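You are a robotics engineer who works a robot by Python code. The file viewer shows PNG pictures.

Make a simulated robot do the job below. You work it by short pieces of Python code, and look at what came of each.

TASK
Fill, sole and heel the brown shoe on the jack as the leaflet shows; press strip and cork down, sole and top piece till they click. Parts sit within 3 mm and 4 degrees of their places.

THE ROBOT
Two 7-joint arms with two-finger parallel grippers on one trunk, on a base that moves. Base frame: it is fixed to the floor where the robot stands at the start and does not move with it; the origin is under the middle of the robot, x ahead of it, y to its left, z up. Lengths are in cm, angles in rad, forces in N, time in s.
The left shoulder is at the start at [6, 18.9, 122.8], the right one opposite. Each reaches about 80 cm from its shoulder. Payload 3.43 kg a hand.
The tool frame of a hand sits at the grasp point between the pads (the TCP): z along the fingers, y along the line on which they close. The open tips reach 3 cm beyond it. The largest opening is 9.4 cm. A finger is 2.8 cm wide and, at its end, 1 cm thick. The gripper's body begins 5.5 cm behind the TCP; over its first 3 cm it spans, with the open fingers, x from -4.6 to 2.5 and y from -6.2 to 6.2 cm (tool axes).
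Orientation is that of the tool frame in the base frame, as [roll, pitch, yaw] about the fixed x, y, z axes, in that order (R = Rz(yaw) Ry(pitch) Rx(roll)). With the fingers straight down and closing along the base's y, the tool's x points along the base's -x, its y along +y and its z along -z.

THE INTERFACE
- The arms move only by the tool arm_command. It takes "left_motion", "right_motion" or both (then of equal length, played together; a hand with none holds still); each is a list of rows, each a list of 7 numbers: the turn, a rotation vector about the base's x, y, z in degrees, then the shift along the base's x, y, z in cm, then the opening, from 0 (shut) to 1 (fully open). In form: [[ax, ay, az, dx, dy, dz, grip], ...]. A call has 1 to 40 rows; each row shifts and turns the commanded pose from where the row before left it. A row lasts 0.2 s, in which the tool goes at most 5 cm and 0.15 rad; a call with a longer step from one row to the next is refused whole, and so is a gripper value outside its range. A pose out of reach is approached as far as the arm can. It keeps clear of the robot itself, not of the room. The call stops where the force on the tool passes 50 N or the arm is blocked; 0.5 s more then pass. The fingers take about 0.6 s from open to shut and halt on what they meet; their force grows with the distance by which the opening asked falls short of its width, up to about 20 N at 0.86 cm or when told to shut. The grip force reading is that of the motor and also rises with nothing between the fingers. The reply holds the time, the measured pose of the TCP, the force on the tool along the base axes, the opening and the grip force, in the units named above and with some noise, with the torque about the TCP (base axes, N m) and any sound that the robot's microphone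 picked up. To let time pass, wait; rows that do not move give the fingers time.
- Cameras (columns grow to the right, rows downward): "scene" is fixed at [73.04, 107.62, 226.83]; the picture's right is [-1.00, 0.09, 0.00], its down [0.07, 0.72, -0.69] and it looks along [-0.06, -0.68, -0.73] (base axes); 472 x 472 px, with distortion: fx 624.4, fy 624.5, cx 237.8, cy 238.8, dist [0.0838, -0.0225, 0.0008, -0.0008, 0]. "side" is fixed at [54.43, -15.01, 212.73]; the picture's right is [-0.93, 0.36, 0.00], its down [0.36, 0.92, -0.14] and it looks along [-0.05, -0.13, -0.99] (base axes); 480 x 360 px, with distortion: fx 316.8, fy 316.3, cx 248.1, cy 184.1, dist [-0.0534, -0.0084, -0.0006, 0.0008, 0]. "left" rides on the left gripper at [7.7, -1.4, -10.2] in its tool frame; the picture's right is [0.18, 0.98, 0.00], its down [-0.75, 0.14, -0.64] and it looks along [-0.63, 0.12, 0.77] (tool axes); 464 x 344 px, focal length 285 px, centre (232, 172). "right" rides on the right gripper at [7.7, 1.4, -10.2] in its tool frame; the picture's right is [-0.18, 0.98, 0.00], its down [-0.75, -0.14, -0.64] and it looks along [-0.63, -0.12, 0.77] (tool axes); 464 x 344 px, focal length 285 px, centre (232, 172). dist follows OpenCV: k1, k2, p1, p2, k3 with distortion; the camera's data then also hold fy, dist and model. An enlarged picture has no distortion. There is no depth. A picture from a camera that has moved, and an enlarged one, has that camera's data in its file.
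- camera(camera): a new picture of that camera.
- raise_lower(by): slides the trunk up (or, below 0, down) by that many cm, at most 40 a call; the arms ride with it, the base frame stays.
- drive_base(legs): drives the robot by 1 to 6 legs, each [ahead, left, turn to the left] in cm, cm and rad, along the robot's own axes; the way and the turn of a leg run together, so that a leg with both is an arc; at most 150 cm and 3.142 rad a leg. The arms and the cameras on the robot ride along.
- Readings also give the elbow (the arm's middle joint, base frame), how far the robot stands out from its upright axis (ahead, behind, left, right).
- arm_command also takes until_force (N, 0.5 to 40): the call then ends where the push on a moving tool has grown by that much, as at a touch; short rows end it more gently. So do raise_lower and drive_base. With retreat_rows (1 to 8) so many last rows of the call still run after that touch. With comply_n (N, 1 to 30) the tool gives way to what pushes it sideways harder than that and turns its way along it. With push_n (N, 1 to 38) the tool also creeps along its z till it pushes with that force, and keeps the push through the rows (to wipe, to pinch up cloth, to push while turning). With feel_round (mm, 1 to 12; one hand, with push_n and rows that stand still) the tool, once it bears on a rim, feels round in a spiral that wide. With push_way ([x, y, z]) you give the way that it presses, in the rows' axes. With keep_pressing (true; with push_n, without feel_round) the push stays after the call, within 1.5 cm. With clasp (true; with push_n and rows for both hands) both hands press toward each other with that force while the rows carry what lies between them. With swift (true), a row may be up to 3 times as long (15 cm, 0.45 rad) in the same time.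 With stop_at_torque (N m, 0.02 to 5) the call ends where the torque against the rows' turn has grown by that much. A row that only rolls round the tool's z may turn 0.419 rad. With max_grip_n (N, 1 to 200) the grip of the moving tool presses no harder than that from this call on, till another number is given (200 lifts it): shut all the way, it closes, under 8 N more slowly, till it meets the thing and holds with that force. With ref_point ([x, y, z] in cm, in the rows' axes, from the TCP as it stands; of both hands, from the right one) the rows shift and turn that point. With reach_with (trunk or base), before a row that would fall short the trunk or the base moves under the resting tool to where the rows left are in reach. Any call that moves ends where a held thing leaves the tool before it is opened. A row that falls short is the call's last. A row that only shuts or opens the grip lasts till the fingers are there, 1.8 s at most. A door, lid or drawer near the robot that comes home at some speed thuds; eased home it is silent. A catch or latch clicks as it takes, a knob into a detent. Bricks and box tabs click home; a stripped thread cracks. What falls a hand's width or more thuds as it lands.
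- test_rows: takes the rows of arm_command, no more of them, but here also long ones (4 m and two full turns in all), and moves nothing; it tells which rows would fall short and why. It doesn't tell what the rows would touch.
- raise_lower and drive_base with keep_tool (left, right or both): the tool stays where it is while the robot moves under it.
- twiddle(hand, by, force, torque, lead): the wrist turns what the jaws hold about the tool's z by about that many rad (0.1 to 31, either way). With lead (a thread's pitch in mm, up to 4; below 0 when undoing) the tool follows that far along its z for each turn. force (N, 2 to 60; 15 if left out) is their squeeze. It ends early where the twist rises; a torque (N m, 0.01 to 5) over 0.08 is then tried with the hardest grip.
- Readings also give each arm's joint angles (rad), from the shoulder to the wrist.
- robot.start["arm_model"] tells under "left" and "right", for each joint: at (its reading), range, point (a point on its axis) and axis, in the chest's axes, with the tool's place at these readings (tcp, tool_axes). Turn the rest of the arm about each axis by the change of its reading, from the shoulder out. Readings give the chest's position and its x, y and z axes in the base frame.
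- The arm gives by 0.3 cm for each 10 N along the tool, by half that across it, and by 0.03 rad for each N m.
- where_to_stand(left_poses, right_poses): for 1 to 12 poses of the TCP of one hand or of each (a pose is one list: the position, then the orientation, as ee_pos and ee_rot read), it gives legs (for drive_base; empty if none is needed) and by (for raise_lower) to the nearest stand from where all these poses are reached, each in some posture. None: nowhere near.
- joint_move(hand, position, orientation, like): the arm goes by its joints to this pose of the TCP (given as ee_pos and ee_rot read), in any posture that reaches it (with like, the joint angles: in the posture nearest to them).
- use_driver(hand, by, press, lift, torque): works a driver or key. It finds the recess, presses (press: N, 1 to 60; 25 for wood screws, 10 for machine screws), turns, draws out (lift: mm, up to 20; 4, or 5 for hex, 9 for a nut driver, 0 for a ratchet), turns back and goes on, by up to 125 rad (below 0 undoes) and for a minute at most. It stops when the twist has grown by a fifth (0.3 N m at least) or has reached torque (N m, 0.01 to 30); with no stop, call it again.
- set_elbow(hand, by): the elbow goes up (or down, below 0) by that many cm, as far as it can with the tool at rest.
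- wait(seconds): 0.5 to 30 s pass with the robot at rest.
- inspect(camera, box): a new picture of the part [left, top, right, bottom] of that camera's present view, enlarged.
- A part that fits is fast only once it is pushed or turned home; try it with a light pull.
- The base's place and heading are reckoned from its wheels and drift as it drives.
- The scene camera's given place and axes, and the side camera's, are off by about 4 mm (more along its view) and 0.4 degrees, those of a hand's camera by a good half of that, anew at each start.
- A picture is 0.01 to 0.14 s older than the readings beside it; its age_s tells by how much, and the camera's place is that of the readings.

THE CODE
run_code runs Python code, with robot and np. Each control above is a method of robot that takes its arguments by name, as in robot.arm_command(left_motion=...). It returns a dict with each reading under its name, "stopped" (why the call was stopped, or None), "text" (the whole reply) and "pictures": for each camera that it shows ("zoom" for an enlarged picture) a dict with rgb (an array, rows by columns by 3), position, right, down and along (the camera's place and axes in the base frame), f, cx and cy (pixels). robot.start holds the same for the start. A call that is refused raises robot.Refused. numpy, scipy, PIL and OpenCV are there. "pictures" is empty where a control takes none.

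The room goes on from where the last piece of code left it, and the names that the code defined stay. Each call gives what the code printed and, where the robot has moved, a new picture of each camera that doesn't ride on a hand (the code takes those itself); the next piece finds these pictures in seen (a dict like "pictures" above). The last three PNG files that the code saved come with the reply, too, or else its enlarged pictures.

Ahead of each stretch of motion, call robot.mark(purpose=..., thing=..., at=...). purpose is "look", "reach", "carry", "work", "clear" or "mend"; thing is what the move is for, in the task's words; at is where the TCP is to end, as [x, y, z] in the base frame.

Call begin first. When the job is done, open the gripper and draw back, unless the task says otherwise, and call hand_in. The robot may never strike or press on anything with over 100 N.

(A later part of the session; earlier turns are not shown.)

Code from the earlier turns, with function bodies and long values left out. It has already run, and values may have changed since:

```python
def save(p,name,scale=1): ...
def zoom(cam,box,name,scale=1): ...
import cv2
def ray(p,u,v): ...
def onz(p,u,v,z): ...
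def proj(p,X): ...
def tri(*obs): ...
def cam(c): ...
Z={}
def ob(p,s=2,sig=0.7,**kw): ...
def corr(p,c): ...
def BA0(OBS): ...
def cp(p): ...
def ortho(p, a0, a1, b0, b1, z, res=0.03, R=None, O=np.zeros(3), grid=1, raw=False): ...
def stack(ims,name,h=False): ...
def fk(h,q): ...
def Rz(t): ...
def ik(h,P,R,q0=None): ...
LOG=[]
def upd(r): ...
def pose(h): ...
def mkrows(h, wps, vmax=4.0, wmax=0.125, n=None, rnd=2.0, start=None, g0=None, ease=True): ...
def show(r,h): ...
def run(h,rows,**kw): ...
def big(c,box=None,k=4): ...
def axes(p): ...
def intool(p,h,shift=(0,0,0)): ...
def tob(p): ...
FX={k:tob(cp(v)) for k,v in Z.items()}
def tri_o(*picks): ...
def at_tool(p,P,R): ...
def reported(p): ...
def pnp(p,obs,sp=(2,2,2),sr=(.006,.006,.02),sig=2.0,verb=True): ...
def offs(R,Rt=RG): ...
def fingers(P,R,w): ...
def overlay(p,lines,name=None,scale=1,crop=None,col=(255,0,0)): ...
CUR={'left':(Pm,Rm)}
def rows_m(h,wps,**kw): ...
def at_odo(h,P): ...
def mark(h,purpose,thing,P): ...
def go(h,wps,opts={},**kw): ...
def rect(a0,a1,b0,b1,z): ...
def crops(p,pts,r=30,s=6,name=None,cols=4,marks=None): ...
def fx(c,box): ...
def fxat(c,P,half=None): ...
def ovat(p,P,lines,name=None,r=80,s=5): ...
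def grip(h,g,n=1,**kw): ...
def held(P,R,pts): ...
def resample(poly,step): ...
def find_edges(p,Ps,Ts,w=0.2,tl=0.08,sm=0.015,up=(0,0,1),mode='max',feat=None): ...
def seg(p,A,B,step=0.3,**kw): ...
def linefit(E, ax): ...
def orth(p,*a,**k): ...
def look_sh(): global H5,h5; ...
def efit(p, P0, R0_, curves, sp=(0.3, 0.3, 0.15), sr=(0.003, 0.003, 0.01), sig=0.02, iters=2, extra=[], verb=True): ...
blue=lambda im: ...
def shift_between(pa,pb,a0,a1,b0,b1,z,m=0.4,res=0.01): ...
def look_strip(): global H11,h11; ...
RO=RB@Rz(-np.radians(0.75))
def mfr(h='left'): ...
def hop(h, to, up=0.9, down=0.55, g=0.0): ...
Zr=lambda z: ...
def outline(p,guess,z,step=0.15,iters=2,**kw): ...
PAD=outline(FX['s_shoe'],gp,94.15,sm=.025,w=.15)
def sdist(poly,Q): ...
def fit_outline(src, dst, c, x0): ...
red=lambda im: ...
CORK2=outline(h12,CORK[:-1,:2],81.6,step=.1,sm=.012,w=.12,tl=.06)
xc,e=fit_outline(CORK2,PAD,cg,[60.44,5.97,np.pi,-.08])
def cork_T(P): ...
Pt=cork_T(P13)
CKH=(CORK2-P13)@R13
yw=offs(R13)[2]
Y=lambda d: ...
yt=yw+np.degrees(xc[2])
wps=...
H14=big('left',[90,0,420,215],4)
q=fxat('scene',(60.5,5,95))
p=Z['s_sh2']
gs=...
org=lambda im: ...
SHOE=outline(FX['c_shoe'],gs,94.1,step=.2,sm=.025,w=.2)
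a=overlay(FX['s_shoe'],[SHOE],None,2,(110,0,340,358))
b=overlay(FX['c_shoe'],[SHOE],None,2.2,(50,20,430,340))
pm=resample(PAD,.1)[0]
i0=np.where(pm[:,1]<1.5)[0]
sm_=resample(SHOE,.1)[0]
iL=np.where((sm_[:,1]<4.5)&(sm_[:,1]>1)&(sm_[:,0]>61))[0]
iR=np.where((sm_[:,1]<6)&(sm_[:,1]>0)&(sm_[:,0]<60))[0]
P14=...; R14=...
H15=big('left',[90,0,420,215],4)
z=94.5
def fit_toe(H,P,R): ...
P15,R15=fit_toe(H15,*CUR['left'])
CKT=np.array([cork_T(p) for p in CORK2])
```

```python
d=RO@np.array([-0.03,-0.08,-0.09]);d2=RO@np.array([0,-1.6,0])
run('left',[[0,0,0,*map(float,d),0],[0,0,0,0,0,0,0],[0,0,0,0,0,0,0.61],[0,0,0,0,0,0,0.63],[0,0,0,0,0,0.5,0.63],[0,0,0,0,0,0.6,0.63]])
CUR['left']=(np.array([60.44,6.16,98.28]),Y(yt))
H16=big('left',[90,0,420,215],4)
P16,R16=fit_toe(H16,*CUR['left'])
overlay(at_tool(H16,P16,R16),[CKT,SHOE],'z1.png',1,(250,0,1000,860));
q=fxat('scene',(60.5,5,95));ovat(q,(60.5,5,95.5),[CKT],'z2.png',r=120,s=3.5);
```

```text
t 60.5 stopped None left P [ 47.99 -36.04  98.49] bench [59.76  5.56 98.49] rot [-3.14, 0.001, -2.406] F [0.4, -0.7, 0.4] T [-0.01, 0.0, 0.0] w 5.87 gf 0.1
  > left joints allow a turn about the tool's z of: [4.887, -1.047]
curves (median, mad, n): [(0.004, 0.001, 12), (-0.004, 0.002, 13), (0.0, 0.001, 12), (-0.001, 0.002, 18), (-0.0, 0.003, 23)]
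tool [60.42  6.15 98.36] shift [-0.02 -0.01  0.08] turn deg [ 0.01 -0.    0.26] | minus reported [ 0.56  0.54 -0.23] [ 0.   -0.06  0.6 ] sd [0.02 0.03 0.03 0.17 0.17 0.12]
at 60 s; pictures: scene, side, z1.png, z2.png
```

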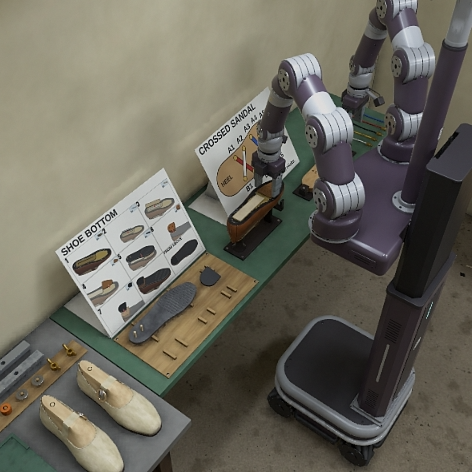

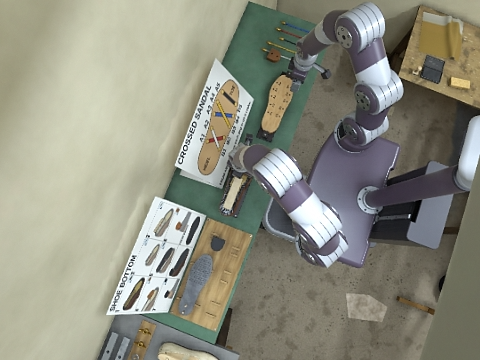

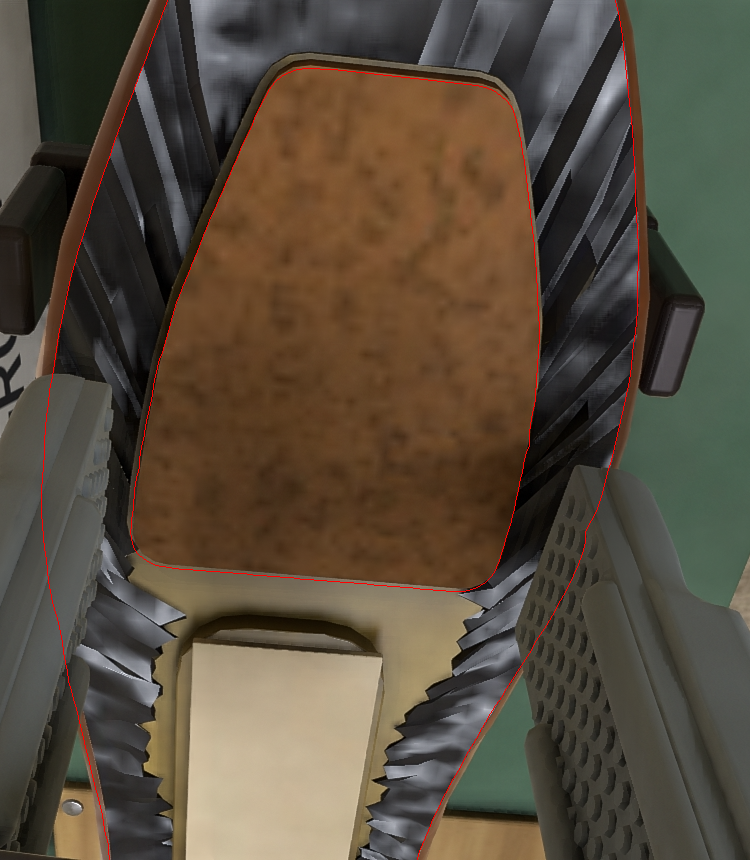

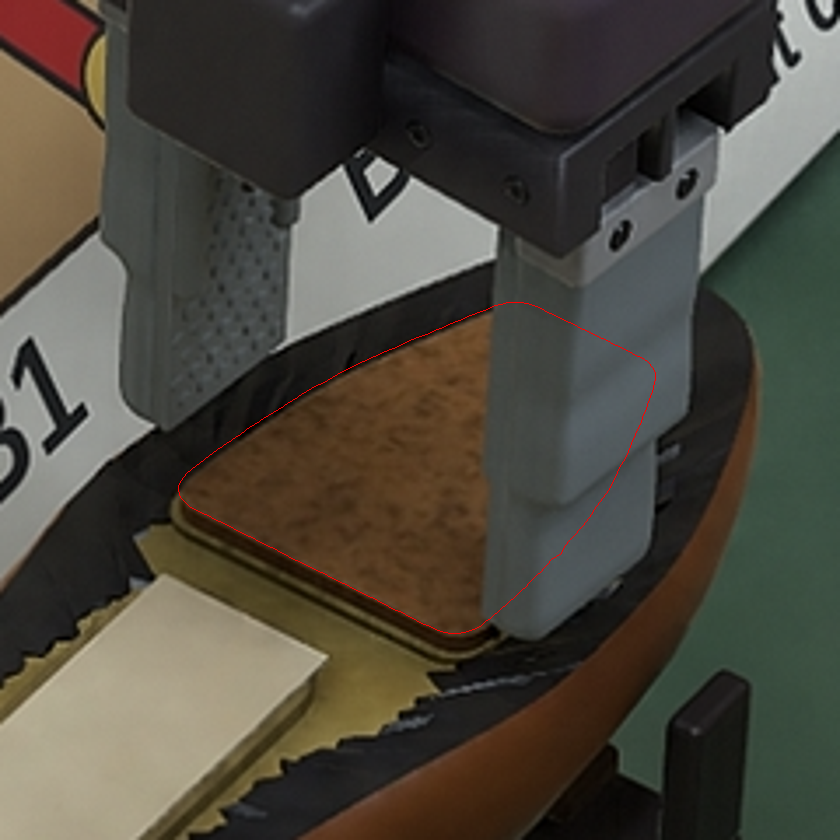

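```python
mark('left','work','press the cork down',(60.4,4.55,97.6))
d2=RO@np.array([0,-1.6,0])
run('left',[[0,0,0,*map(float,d2*.25),0.45],[0,0,0,*map(float,d2*.3),0.25],[0,0,0,*map(float,d2*.3),0.0],[0,0,0,*map(float,d2*.15+[0,0,-.2]),0.0],Zr(-.3),Zr(-.4),Zr(-.4),Zr(-.3),Zr(0),Zr(0),Zr(0),Zr(0)],max_grip_n=20)
print(mfr())
q=fxat('scene',(60.5,5,95));ovat(q,(60.5,5,95.5),[CKT],'z2.png',r=120,s=3.5);
```

```text
t 63.0 stopped None left P [ 46.9  -37.22  97.79] bench [59.74  3.96 97.79] rot [-3.138, 0.003, -2.406] F [0.4, 1.9, 22.8] T [0.0, 0.02, -0.02] w 0.01 gf 14.8
  > left joints allow a turn about the tool's z of: [4.887, -0.873]
[60.4   4.6  97.58]
at 63 s; pictures: scene, side, z2.png
```

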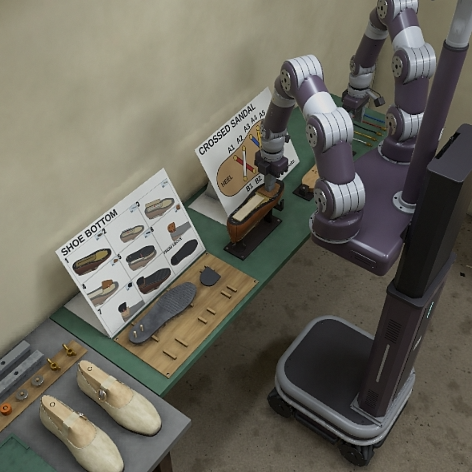

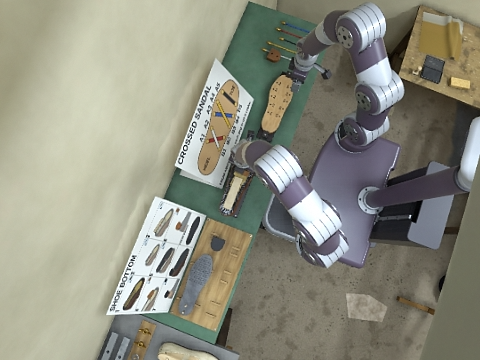

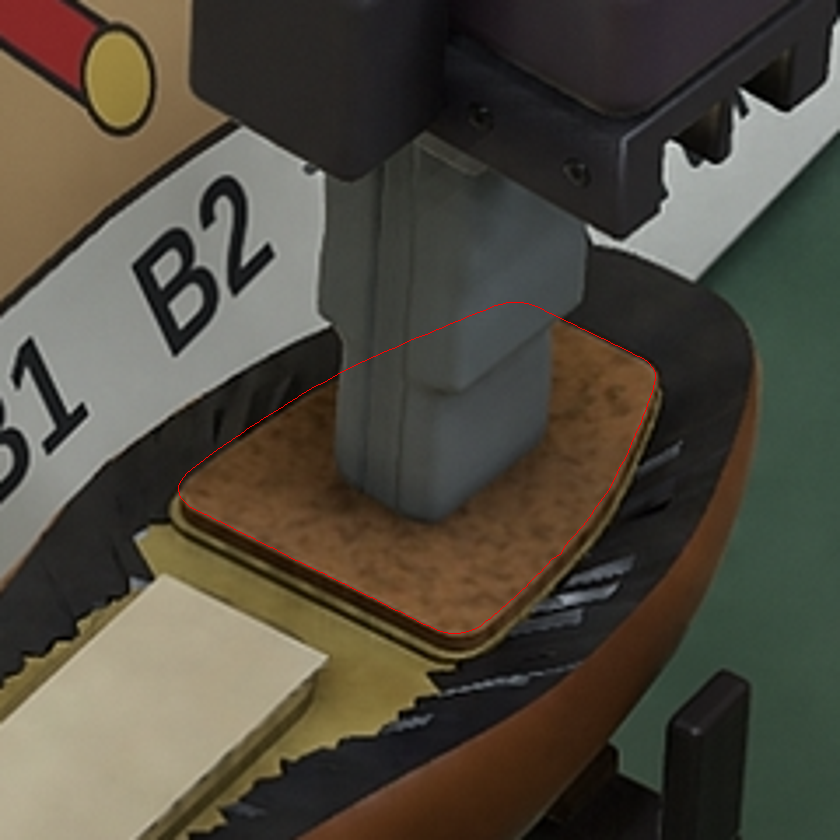

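```python
mark('left','work','try the cork with a light pull',(60.42,6.16,97.27))
d2=RO@np.array([0,1.6,0])
run('left',[Zr(.7),Zr(.7),[0,0,0,*map(float,d2*.3),0.3],[0,0,0,*map(float,d2*.4),0.64],[0,0,0,*map(float,d2*.3),0.64],[0,0,0,0,0,0,.64]])
CUR['left']=(np.array([60.42,6.15,98.16]),Y(yt))
H16=big('left',[90,0,420,215],4);P16,R16=fit_toe(H16,*CUR['left']);CUR['left']=(P16,Y(yt))
overlay(at_tool(H16,P16,R16),[CKT,SHOE],'z1.png',.7,(250,0,1000,860));
go('left',[((60.42,6.16,97.26),Y(yt),0.64)],n=2)
grip('left',0.0,max_grip_n=8)
r=run('left',[Zr(0),Zr(0),Zr(0)]);print(r.get('left_mean force'))
r=run('left',[Zr(.08),Zr(.07),Zr(0),Zr(0),Zr(0)]);print(r.get('left_mean force'))
q=fxat('scene',(60.5,5,95));ovat(q,(60.5,5,95.5),[CKT],'z2.png',r=120,s=3.5);
```

```text
t 64.6 stopped None left P [ 48.12 -36.1   98.31] bench [59.89  5.61 98.31] rot [3.14, 0.003, -2.407] F [0.6, 0.0, -1.3] T [0.01, 0.0, 0.03] w 6.05 gf 0.0
  > left joints allow a turn about the tool's z of: [4.887, -1.047]
curves (median, mad, n): [(0.005, 0.001, 11), (-0.007, 0.002, 12), (-0.002, 0.001, 12), (0.0, 0.002, 18), (0.002, 0.004, 23)]
tool [60.4   6.15 98.15] shift [-0.02 -0.   -0.01] turn deg [0.01 0.   0.19] | minus reported [ 0.59  0.61 -0.11] [-0.14 -0.24  0.5 ] sd [0.02 0.03 0.03 0.17 0.17 0.12]
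t 65.3 stopped None left P [ 47.91 -36.08  97.36] bench [59.73  5.48 97.36] rot [3.138, 0.003, -2.407] F [-0.5, 0.4, -0.7] T [0.02, -0.04, 0.0] w 6.05 gf 0.0
  > left joints allow a turn about the tool's z of: [4.887, -1.047]
  model by readings [60.23  6.02 97.2 ] aim [60.42  6.16 97.26]
t 66.3 stopped None left P [ 47.91 -36.03  97.37] bench [59.69  5.52 97.37] rot [3.141, 0.003, -2.407] F [-1.3, 1.1, 2.3] T [0.05, -0.06, -0.01] w 5.28 gf 6.6
  > left joints allow a turn about the tool's z of: [4.887, -1.047]
t 67.0 stopped None left P [ 47.91 -36.03  97.37] bench [59.69  5.52 97.37] rot [3.14, 0.003, -2.407] F [-0.4, 0.3, 1.7] T [0.01, -0.05, -0.01] w 5.29 gf 6.8
  > left joints allow a turn about the tool's z of: [4.887, -1.047]
[-0.3, 0.77, 1.85]
t 68.1 stopped None left P [ 48.1  -36.07  97.54] bench [59.86  5.62 97.54] rot [3.14, 0.002, -2.407] F [0.1, 0.6, 0.8] T [-0.02, 0.02, 0.01] w 5.29 gf 7.0
  > left joints allow a turn about the tool's z of: [4.887, -1.047]
[0.01, 0.42, -0.15]
at 68 s; pictures: scene, side, z1.png, z2.png
```

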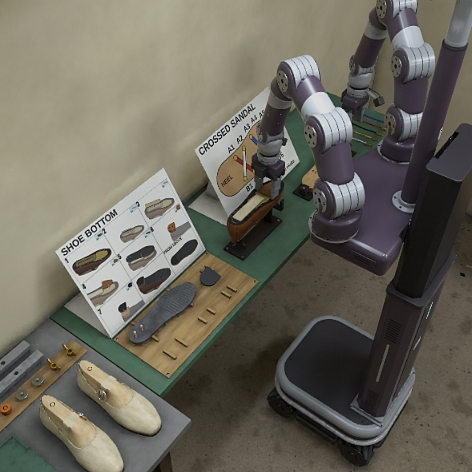

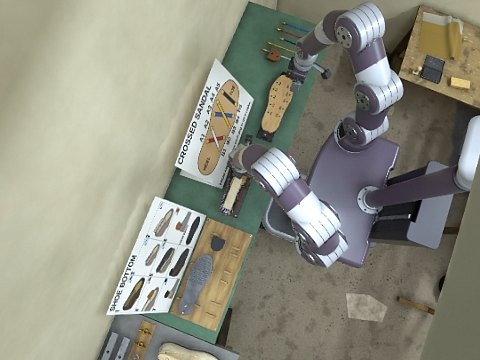

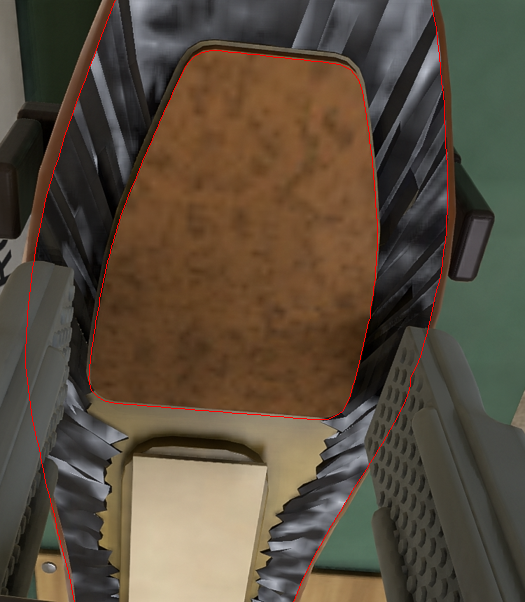

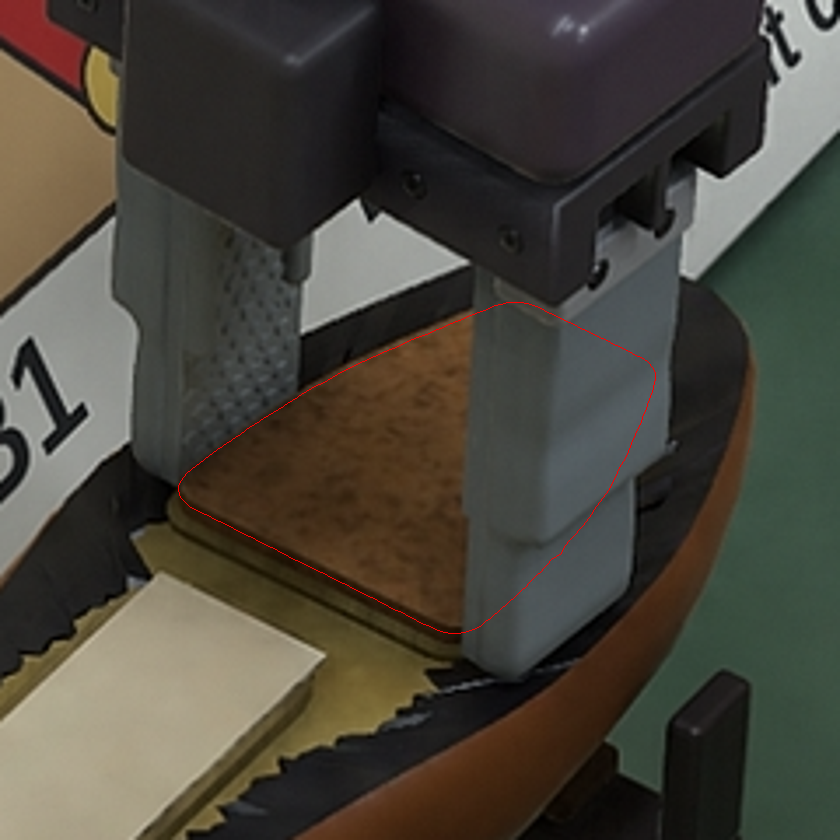

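```python
qn=fx('scene',[215,172,295,252])
for nm,box in [('heel',(58,63,21.8,24)),('toe',(57,60,-1.5,1.5)),('side',(56,58,8,12))]:
    print(nm,shift_between(FX['c_shoe'],qn,*box,94.1))
print('jack base',shift_between(FX['c_shoe'],qn,57,58.5,1.5,3.2,80.5))
qs=fx('side',[198,150,283,218])
for nm,box in [('heel',(58,63,21.8,24)),('side',(56.5,58.5,11,18)),('side2',(62.7,64,14,21))]:
    print('side cam',nm,shift_between(FX['s_shoe'],qs,*box,94.1))
ovat(qn,(60.5,7.5,94.4),[],'z1.png',r=60,s=7)
H17=big('left',[90,0,420,215],4);P17,R17=fit_toe(H17,np.array([60.42,6.16,97.4]),Y(yt))
overlay(at_tool(H17,P17,R17),[CKT,SHOE],'z2.png',1,(250,0,1000,860));
```

```text
heel (-0.04, -0.03, 0.98)
toe (0.0, -0.03, 0.61)
side (0.03, -0.05, 0.93)
jack base (-0.01, -0.01, 0.99)
side cam heel (-0.04, -0.03, 0.95)
side cam side (0.01, -0.05, 0.89)
side cam side2 (-0.01, -0.01, 0.93)
curves (median, mad, n): [(0.003, 0.001, 9), (-0.004, 0.001, 10), (0.0, 0.001, 12), (0.0, 0.004, 18), (0.001, 0.003, 23)]
tool [60.36  6.17 97.43] shift [-0.06  0.01  0.03] turn deg [ 0.01  0.   -0.07] | minus reported [ 0.48  0.76 -0.23] [-0.12 -0.22  0.21] sd [0.01 0.03 0.03 0.17 0.17 0.12]
at 68 s; pictures: z1.png, z2.png
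```

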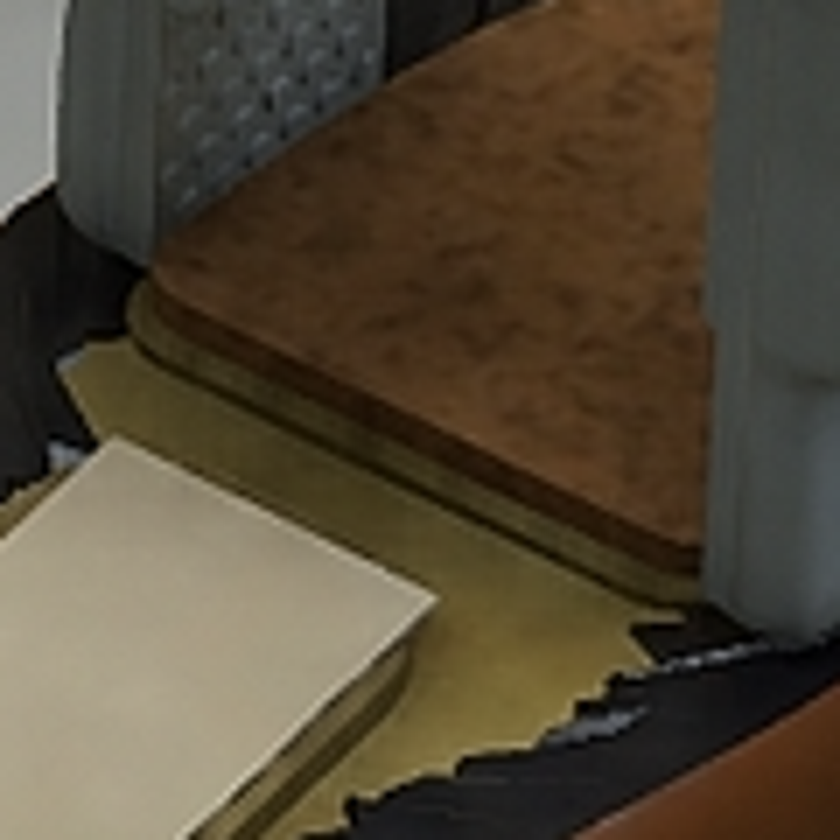

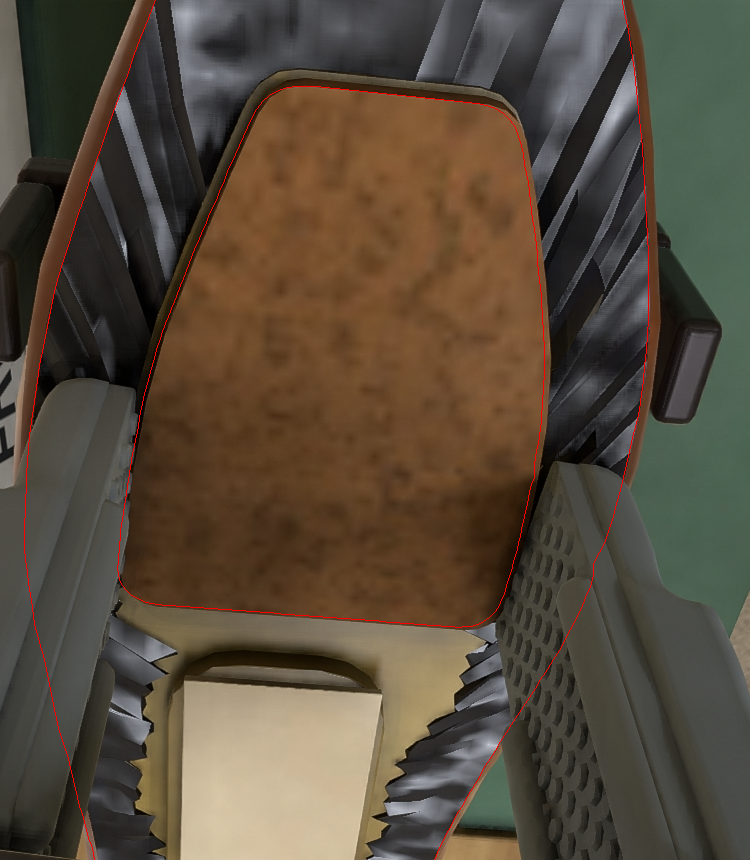

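```python
ckt=resample(CKT,.1)[0];i1=np.where(ckt[:,1]<4.3)[0];ckw=ckt[(ckt[:,1]>7.6)]
Pc,Rc=efit(H17,np.array([60.42,6.16,97.25]),Y(yt),[(ckt[i1],.15,dict(sm=.012,tl=.06)),([(58.6,ckw[:,1].mean()+.02,94.55),(62.4,ckw[:,1].mean()+.02,94.55)],.2,dict(sm=.012))],sr=(.002,.002,.02))
print('hand for the cork in its place',Pc,offs(Rc,Y(yt)),'hand now',P17,offs(R17,Y(yt)))
CUR['left']=(P17,Y(yt+offs(R17,Y(yt))[2]));yt2=yt+offs(Rc,Y(yt))[2]
mark('left','mend','cork, came free in the light pull: lift it clear and lay it again',Pc)
go('left',[((P17[0],P17[1],99.8),CUR['left'][1],0),((Pc[0],Pc[1],99.8),Y(yt2),0),((Pc[0],Pc[1],Pc[2]+0.08),Y(yt2),0)],vmax=1.2,rnd=0.3)
H18=big('left',[90,0,420,215],4);P18,R18=fit_toe(H18,*CUR['left']);print(offs(R18,Y(yt2)))
overlay(at_tool(H18,P18,R18),[CKT+[0,0,P18[2]-Pc[2]],SHOE],'z1.png',.8,(250,0,1000,860));
```

```text
curves (median, mad, n): [(-0.0, 0.005, 63), (0.001, 0.0, 19)]
tool [60.4   6.2  97.35] shift [-0.02  0.04  0.1 ] turn deg [ 0.01 -0.    0.01] | minus reported [ 0.52  0.79 -0.31] [-0.12 -0.23  0.29] sd [0.03 0.02 0.04 0.11 0.11 0.46]
hand for the cork in its place [60.4   6.2  97.35] [ 0.01 -0.    0.01] hand now [60.36  6.17 97.43] [ 0.01  0.   -0.07]
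t 69.6 stopped None left P [ 48.07 -36.06  97.53] bench [59.83  5.6  97.53] rot [3.14, 0.002, -2.407] F [0.7, -0.4, 0.5] T [0.0, 0.0, 0.0] w 5.29 gf 6.8
  > left joints allow a turn about the tool's z of: [4.887, -1.047]
  model by readings [60.33  6.15 97.42] aim [60.4   6.2  97.43]
curves (median, mad, n): [(0.005, 0.001, 9), (-0.004, 0.001, 10), (-0.003, 0.001, 12), (0.002, 0.003, 18), (0.003, 0.004, 23)]
tool [60.38  6.25 97.36] shift [-0.02  0.05 -0.07] turn deg [ 0.01  0.   -0.07] | minus reported [ 0.42  0.66 -0.1 ] [-0.17 -0.27  0.28] sd [0.01 0.03 0.03 0.17 0.17 0.12]
[ 0.01  0.   -0.07]
at 70 s; pictures: scene, side, z1.png
```

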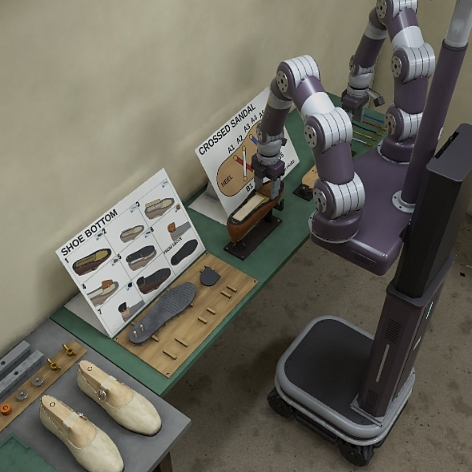

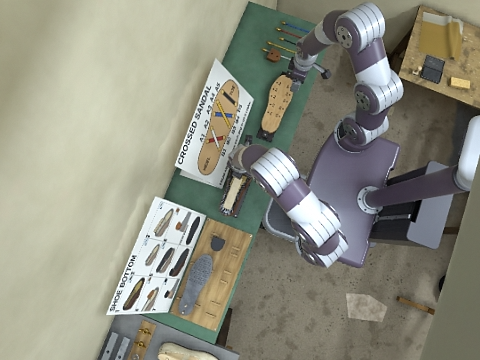

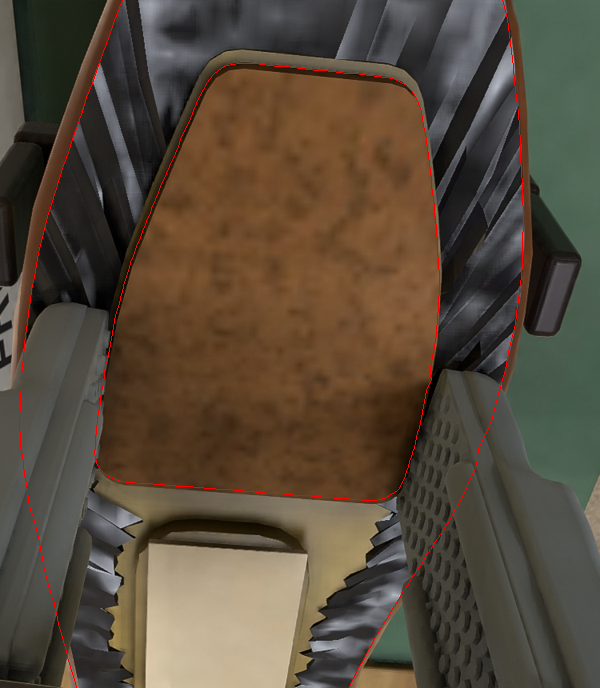

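```python
d=RO@np.array([0.02,-0.04,0])
run('left',[[0,0,0,*map(float,d),0],[0,0,0,0,0,0,0.61],[0,0,0,0,0,0,0.63]])
CUR['left']=(np.array([60.40,6.21,97.36]),Y(yt2))
mark('left','work','press the strip down harder',(60.75,15.36,97.55))
go('left',[((60.40,6.21,98.7),Y(yt2),0.63),((60.75,15.36,98.7),Y(yt2),0.0),((60.75,15.36,97.75),Y(yt2),0.0)],vmax=2.0,rnd=.6,opts=dict(max_grip_n=20))
r=run('left',[Zr(0)]*11,push_n=36);print(r.get('left_mean force'),mfr())
q=fxat('scene',(60.5,9,95));ovat(q,(60.5,8,95),[CKT],'z2.png',r=150,s=2.8);
```

```text
t 70.5 stopped None left P [ 48.18 -36.1   97.57] bench [59.94  5.65 97.57] rot [3.14, 0.003, -2.407] F [-0.1, -0.2, -0.4] T [0.0, 0.01, -0.02] w 5.79 gf 0.2
  > left joints allow a turn about the tool's z of: [4.887, -1.047]
t 72.4 stopped None left P [ 54.55 -29.72  97.89] bench [60.37 14.65 97.89] rot [3.141, 0.002, -2.407] F [-0.3, -0.1, -0.2] T [0.0, 0.01, -0.01] w 0.02 gf 14.9
  > left joints allow a turn about the tool's z of: [4.712, -1.222]
  model by readings [60.71 15.22 97.68] aim [60.75 15.36 97.75]
t 74.8 stopped None left P [ 54.52 -29.6   97.8 ] bench [60.27 14.72 97.8 ] rot [-3.135, 0.005, -2.409] F [0.0, 4.3, 37.4] T [0.07, 0.09, 0.05] w 0.02 gf 14.8
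  > left joints allow a turn about the tool's z of: [4.712, -1.222]
[0.56, 3.3, 30.77] [60.77 15.36 97.59]
at 75 s; pictures: scene, side, z2.png
```

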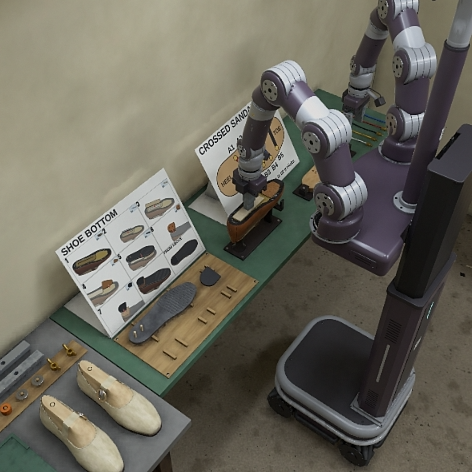

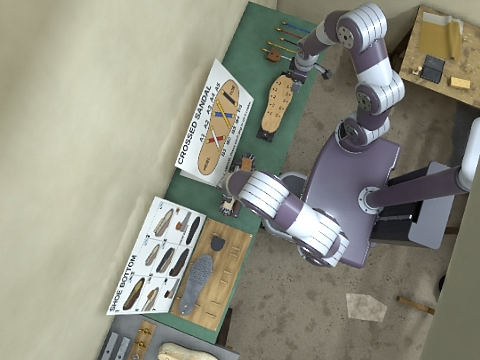

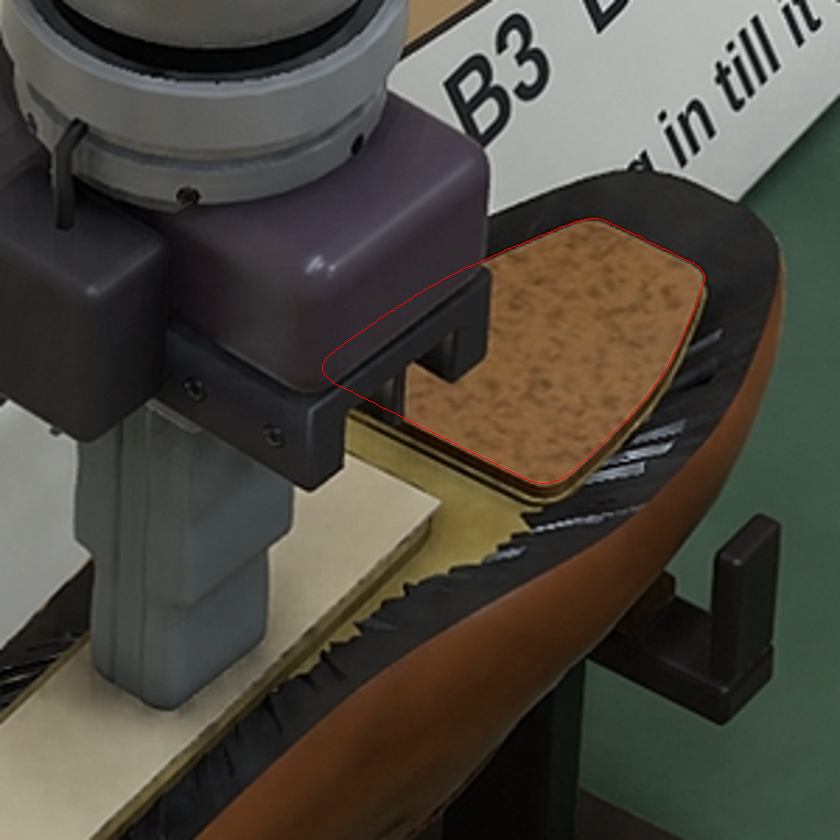

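```python
mark_at=pose('left')[0]+RO@np.array([-0.35,-10.8,0])
robot.mark(purpose='work',thing='press the cork down harder',at=list(map(float,mark_at)))
d=RO@np.array([-0.35,-10.8,0])
run('left',[Zr(1.0),Zr(1.1)]+[[0,0,0,*map(float,d*f),0] for f in(.15,.25,.25,.25,.1)]+[Zr(-.45)]);print(mfr())
r=run('left',[Zr(0)]*12,push_n=36);print(r.get('left_mean force'),mfr())
q=fxat('scene',(60.5,5,95));ovat(q,(60.5,5,95.5),[CKT],'z2.png',r=120,s=3.5);
```

```text
t 76.8 stopped None left P [ 46.91 -37.39  98.14] bench [59.87  3.84 98.14] rot [3.141, 0.005, -2.409] F [-0.5, -0.8, -0.9] T [0.01, 0.02, 0.01] w 0.02 gf 14.8
  > left joints allow a turn about the tool's z of: [4.887, -0.873]
[60.52  4.48 97.93]
t 79.4 stopped None left P [ 46.8  -37.21  97.73] bench [59.66  3.9  97.73] rot [-3.133, 0.003, -2.408] F [2.1, 5.5, 36.2] T [0.15, 0.0, -0.01] w 0.02 gf 14.8
  > left joints allow a turn about the tool's z of: [4.887, -0.873]
[1.29, 4.42, 30.04] [60.32  4.54 97.52]
at 79 s; pictures: scene, side, z2.png
```

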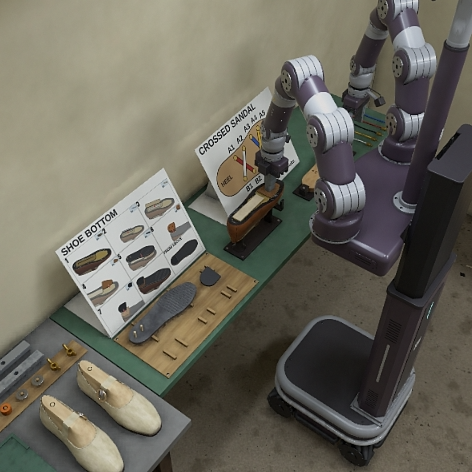

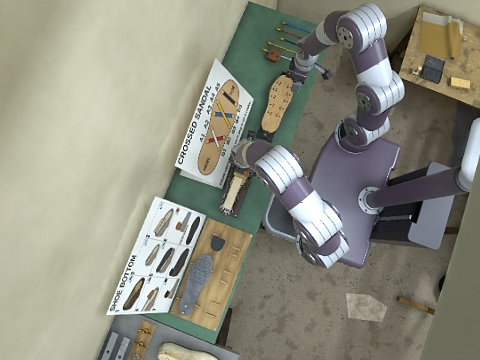

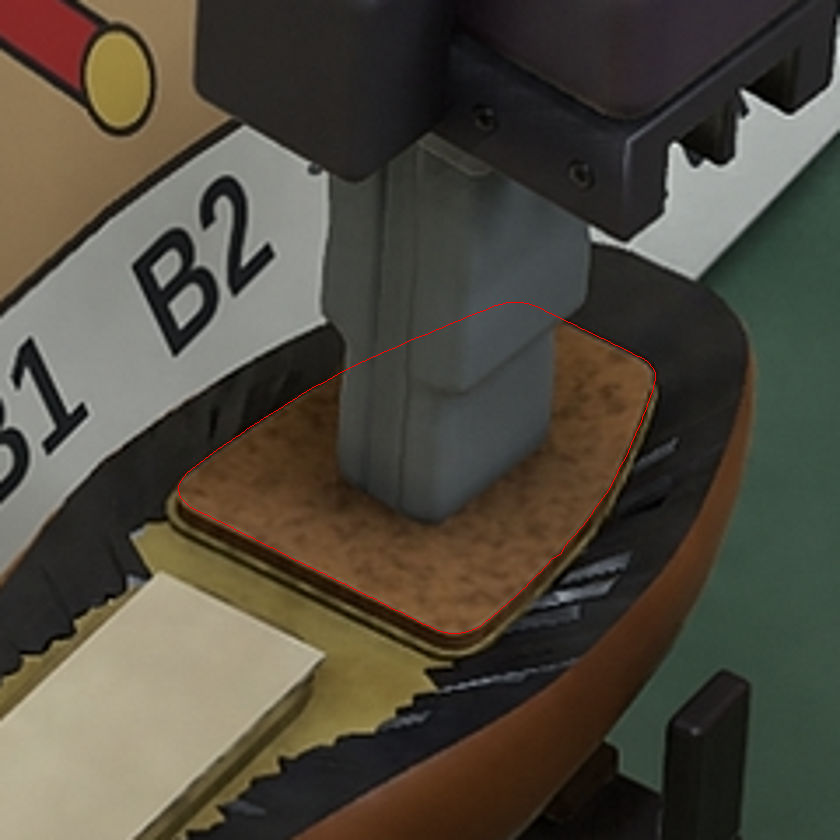

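```python
robot.mark(purpose='work',thing='try the cork with a light pull',at=list(map(float,pose('left')[0]+RO@np.array([0,1.6,-0.2]))))
d2=RO@np.array([0.03,1.6,0])
run('left',[Zr(1.0),Zr(1.05),[0,0,0,*map(float,d2*.3),0.3],[0,0,0,*map(float,d2*.4),0.64],[0,0,0,*map(float,d2*.3),0.64],[0,0,0,0,0,0,.64]])
H16=big('left',[90,0,420,215],4);P16,R16=fit_toe(H16,mfr(),Y(yt2));CUR['left']=(P16,Y(yt2+offs(R16,Y(yt2))[2]))
Pc,Rc=efit(H16,P16,R16,[(ckt,.15,dict(sm=.012,tl=.06))],sr=(.002,.002,.02));print('hand rel. cork',Pc,offs(Rc,Y(yt2)),'rel. shoe',P16,offs(R16,Y(yt2)))
overlay(at_tool(H16,P16,R16),[CKT,SHOE],'z1.png',.8,(250,0,1000,860));
```

```text
t 81.1 stopped None left P [ 47.94 -36.14  98.41] bench [59.79  5.46 98.41] rot [3.141, 0.004, -2.41] F [0.0, 0.1, 0.4] T [0.05, -0.03, -0.02] w 6.03 gf 0.1
  > left joints allow a turn about the tool's z of: [4.887, -1.047]
curves (median, mad, n): [(0.006, 0.002, 12), (-0.008, 0.002, 13), (0.0, 0.002, 12), (-0.001, 0.001, 18), (-0.002, 0.003, 23)]
tool [60.35  6.11 98.31] shift [-0.07  0.02  0.11] turn deg [ 0.01  0.01 -0.39] | minus reported [ 0.47  0.69 -0.19] [-0.2  -0.3  -0.03] sd [0.02 0.03 0.03 0.17 0.17 0.12]
curves (median, mad, n): [(0.002, 0.008, 142)]
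tool [60.37  6.16 98.3 ] shift [ 0.01  0.04 -0.01] turn deg [-0.    0.    0.26] | minus reported [ 0.48  0.74 -0.2 ] [-0.2  -0.3   0.23] sd [0.02 0.03 0.06 0.11 0.11 0.5 ]
hand rel. cork [60.37  6.16 98.3 ] [ 0.01  0.01 -0.13] rel. shoe [60.35  6.11 98.31] [ 0.01  0.01 -0.39]
at 81 s; pictures: scene, side, z1.png
```

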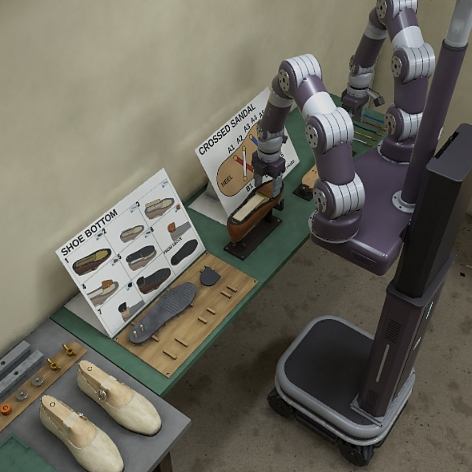

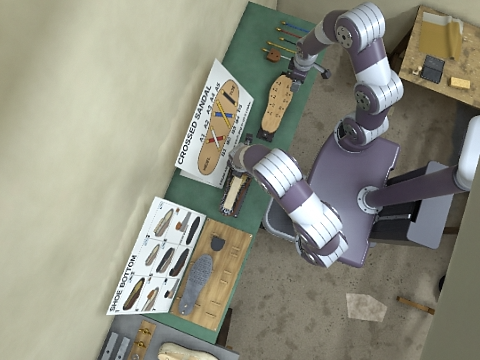

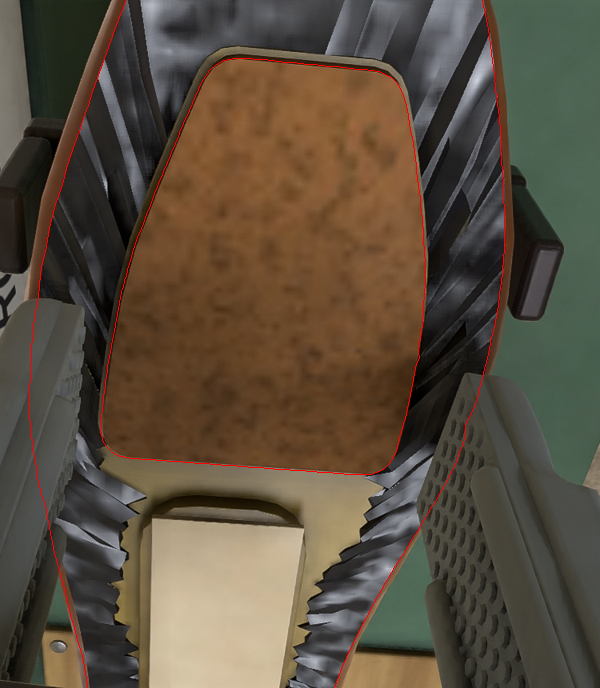

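```python
CUR['left']=(Pc,Y(yt2-0.13))
go('left',[((60.405,6.18,97.30),Y(yt2),0.6)],n=3)
grip('left',0.0,max_grip_n=1.5)
def mf(t=1.0):
    r=upd(robot.wait(seconds=t));print('  mean force',r.get('left_mean force'),'w',r['left_grip_width'],'gf',r['left_grasp_force'],r['left_ee_pos']);return r
mf()
def cork_state(z0):
    H=big('left',[90,0,420,215],4);P,R=fit_toe(H,np.array([60.4,6.15,z0]),Y(yt2));Pc,Rc=efit(H,P,R,[(ckt[i1],.15,dict(sm=.012,tl=.06)),([(58.6,ckw[:,1].mean()+.02,94.55),(62.4,ckw[:,1].mean()+.02,94.55)],.2,dict(sm=.012))],sr=(.002,.002,.02),verb=False)
    print('cork rel. shoe',P-Pc);return H,fxat('scene',(60.5,5,95))
Ha,qa=cork_state(97.3)
run('left',[Zr(.05),Zr(.05)]);mf()
Hb,qb=cork_state(97.4)
stack([ovat(qa,(60.3,7.5,94.4),[],r=45,s=6),ovat(qb,(60.3,7.5,94.4),[],r=45,s=6)],'z1.png',True)
```

```text
t 82.3 stopped None left P [ 48.   -36.06  97.63] bench [59.78  5.56 97.63] rot [3.138, 0.004, -2.4] F [0.0, 0.1, 0.0] T [0.0, 0.04, 0.0] w 5.65 gf 0.1
  > left joints allow a turn about the tool's z of: [4.887, -1.047]
  model by readings [60.36  6.25 97.52] aim [60.41  6.18 97.3 ]
t 83.6 stopped None left P [ 48.   -36.09  97.62] bench [59.8   5.53 97.62] rot [3.138, 0.004, -2.4] F [0.2, -0.6, -0.6] T [-0.02, 0.0, 0.01] w 5.34 gf 1.7
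  > left joints allow a turn about the tool's z of: [4.887, -1.047]
  mean force [0.01, 0.03, 0.01] w 5.34 gf 2.0 [47.99, -36.07, 97.62]
curves (median, mad, n): [(0.004, 0.0, 8), (-0.004, 0.001, 9), (0.0, 0.0, 12), (0.001, 0.002, 18), (0.002, 0.004, 23)]
tool [60.4   6.16 97.3 ] shift [-0.    0.01  0.  ] turn deg [ 0.01  0.   -0.09] | minus reported [ 0.36  0.71 -0.16] [-0.1  -0.29 -0.11] sd [0.01 0.03 0.03 0.17 0.17 0.13]
cork rel. shoe [-0.02 -0.08 -0.01]
t 85.1 stopped None left P [ 47.99 -36.07  97.62] bench [59.78  5.54 97.62] rot [3.138, 0.003, -2.4] F [-0.2, 0.5, -0.5] T [-0.01, -0.01, 0.0] w 5.34 gf 2.7
  > left joints allow a turn about the tool's z of: [4.887, -1.047]
  mean force [0.24, -0.03, -0.11] w 5.34 gf 2.4 [47.99, -36.08, 97.62]
curves (median, mad, n): [(0.004, 0.001, 8), (-0.004, 0.001, 9), (-0.002, 0.002, 12), (0.004, 0.004, 18), (0.003, 0.003, 23)]
tool [60.4   6.16 97.3 ] shift [-0.    0.01 -0.1 ] turn deg [ 0.01  0.   -0.08] | minus reported [ 0.36  0.71 -0.14] [-0.1  -0.29 -0.11] sd [0.01 0.03 0.03 0.17 0.17 0.13]
cork rel. shoe [-0.02 -0.08 -0.01]
at 86 s; pictures: scene, side, z1.png
```

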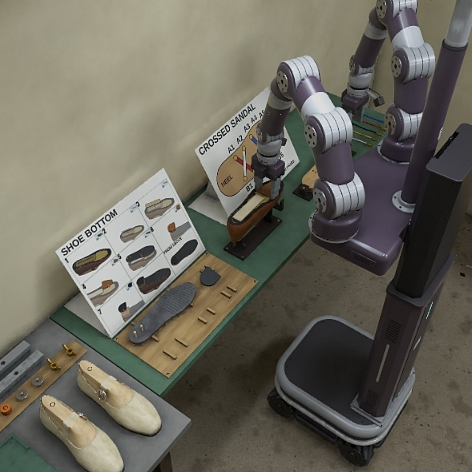

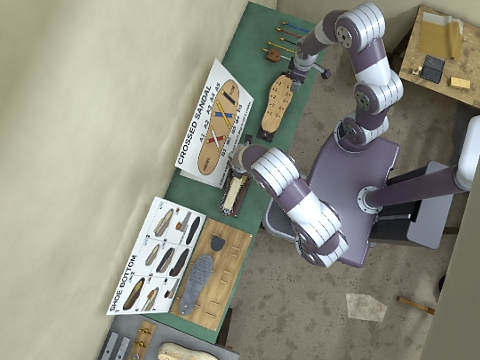

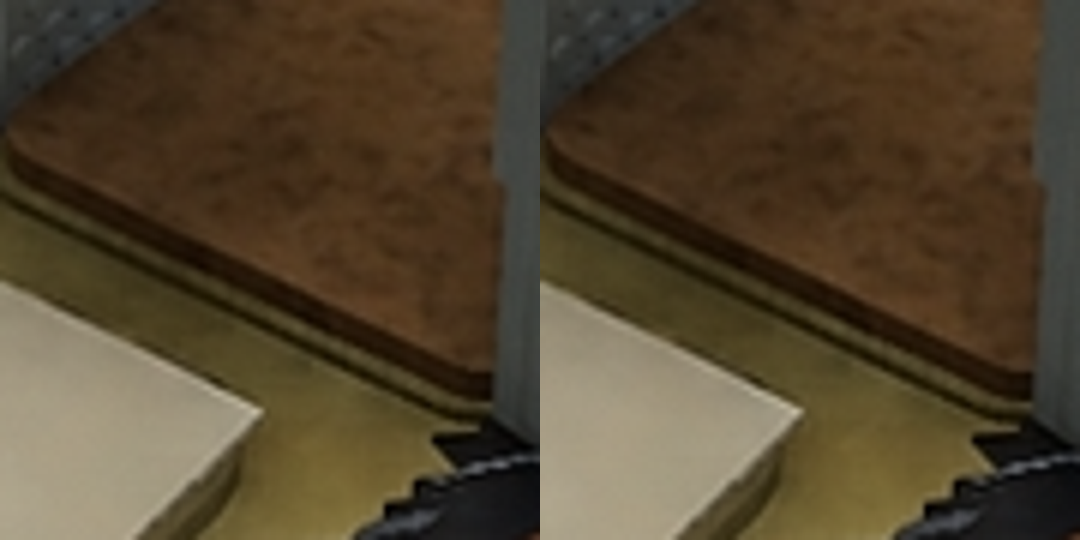

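```python
run('left',[Zr(.05),Zr(.05)]);mf()
Hb,qb=cork_state(97.35)
stack([ovat(qa,(60.3,7.5,94.4),[],r=45,s=6),ovat(qb,(60.3,7.5,94.4),[],r=45,s=6)],'z1.png',True)
```

```text
t 86.8 stopped None left P [ 47.9  -36.01  97.59] bench [59.67  5.53 97.59] rot [3.138, 0.004, -2.4] F [0.5, 0.0, 0.1] T [-0.01, 0.03, -0.02] w 5.34 gf 2.1
  > left joints allow a turn about the tool's z of: [4.887, -1.047]
  mean force [0.32, 0.21, 0.04] w 5.34 gf 2.4 [47.9, -36.01, 97.58]
curves (median, mad, n): [(0.004, 0.001, 9), (-0.007, 0.001, 10), (0.0, 0.001, 12), (-0.001, 0.002, 18), (-0.002, 0.003, 23)]
tool [60.33  6.16 97.46] shift [-0.07  0.01  0.11] turn deg [ 0.01  0.   -0.1 ] | minus reported [ 0.58  0.68 -0.2 ] [-0.14 -0.26 -0.16] sd [0.01 0.03 0.03 0.17 0.17 0.12]
cork rel. shoe [-0.07 -0.04  0.09]
at 88 s; pictures: scene, side, z1.png
```

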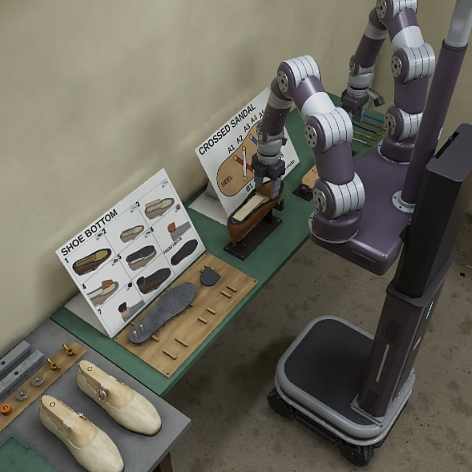

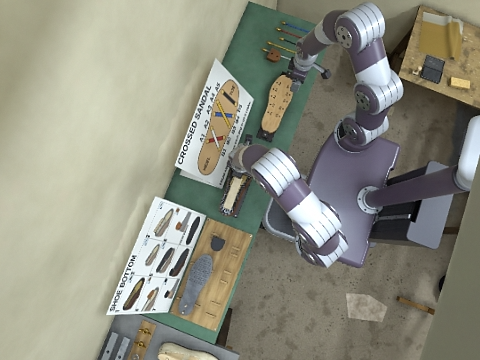

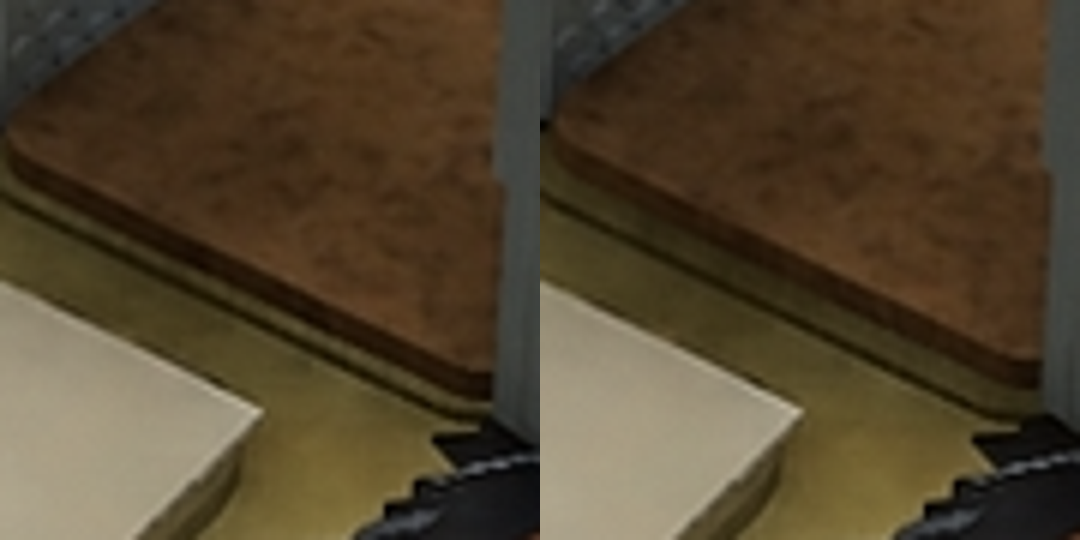

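```python
def pxshift(A,B,u,v,r=30,m=25):
    a=A['rgb'][v-r:v+r,u-r:u+r];b=B['rgb'][v-r-m:v+r+m,u-r-m:u+r+m];c=cv2.matchTemplate(b,a,cv2.TM_CCOEFF_NORMED);_,s,_,(x,y)=cv2.minMaxLoc(c);return x-m,y-m,round(s,2)
for n,(u,v) in dict(toe1=(570,150),toe2=(720,160),mid=(600,330),w1=(450,540),w2=(690,570),fin=(830,480)).items(): print(n,pxshift(Ha,Hb,u,v))
stack([overlay(Ha,[],None,1.3,(330,30,850,720)),overlay(Hb,[],None,1.3,(330,30,850,720))],'z1.png',True)
for l in LOG[-40:]:
    if 'sound' in l['text'].lower() or 'click' in l['text'].lower(): print(l['text'])
print(set().union(*[set(l.keys()) for l in LOG]))
```

```text
toe1 (0, 0, 0.97)
toe2 (0, 0, 0.98)
mid (0, 0, 0.98)
w1 (-1, 0, 0.79)
w2 (0, -1, 0.9)
fin (0, 0, 0.91)
{'left_elbow', "left joints allow a turn about the tool's z of", 'left_grasp_force', 'right_grasp_force', 'stopped', 'right_joint angles', 'left_ee_pos', 'time_s', 'text', 'stands out', 'right_elbow', 'right_force', 'chest axes', 'left_ft_torque', 'chest position', 'left_ee_rot', 'right_mean force', 'right_ft_torque', 'left_force', 'trunk travel left (down, up)', 'right_grip_width', 'right_ee_pos', "right joints allow a turn about the tool's z of", 'left_mean force', 'right_ee_rot', 'robot x, y, heading', 'left_grip_width', 'stopped in row 1 (left hand)', 'left_joint angles'}
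at 88 s; pictures: z1.png
```

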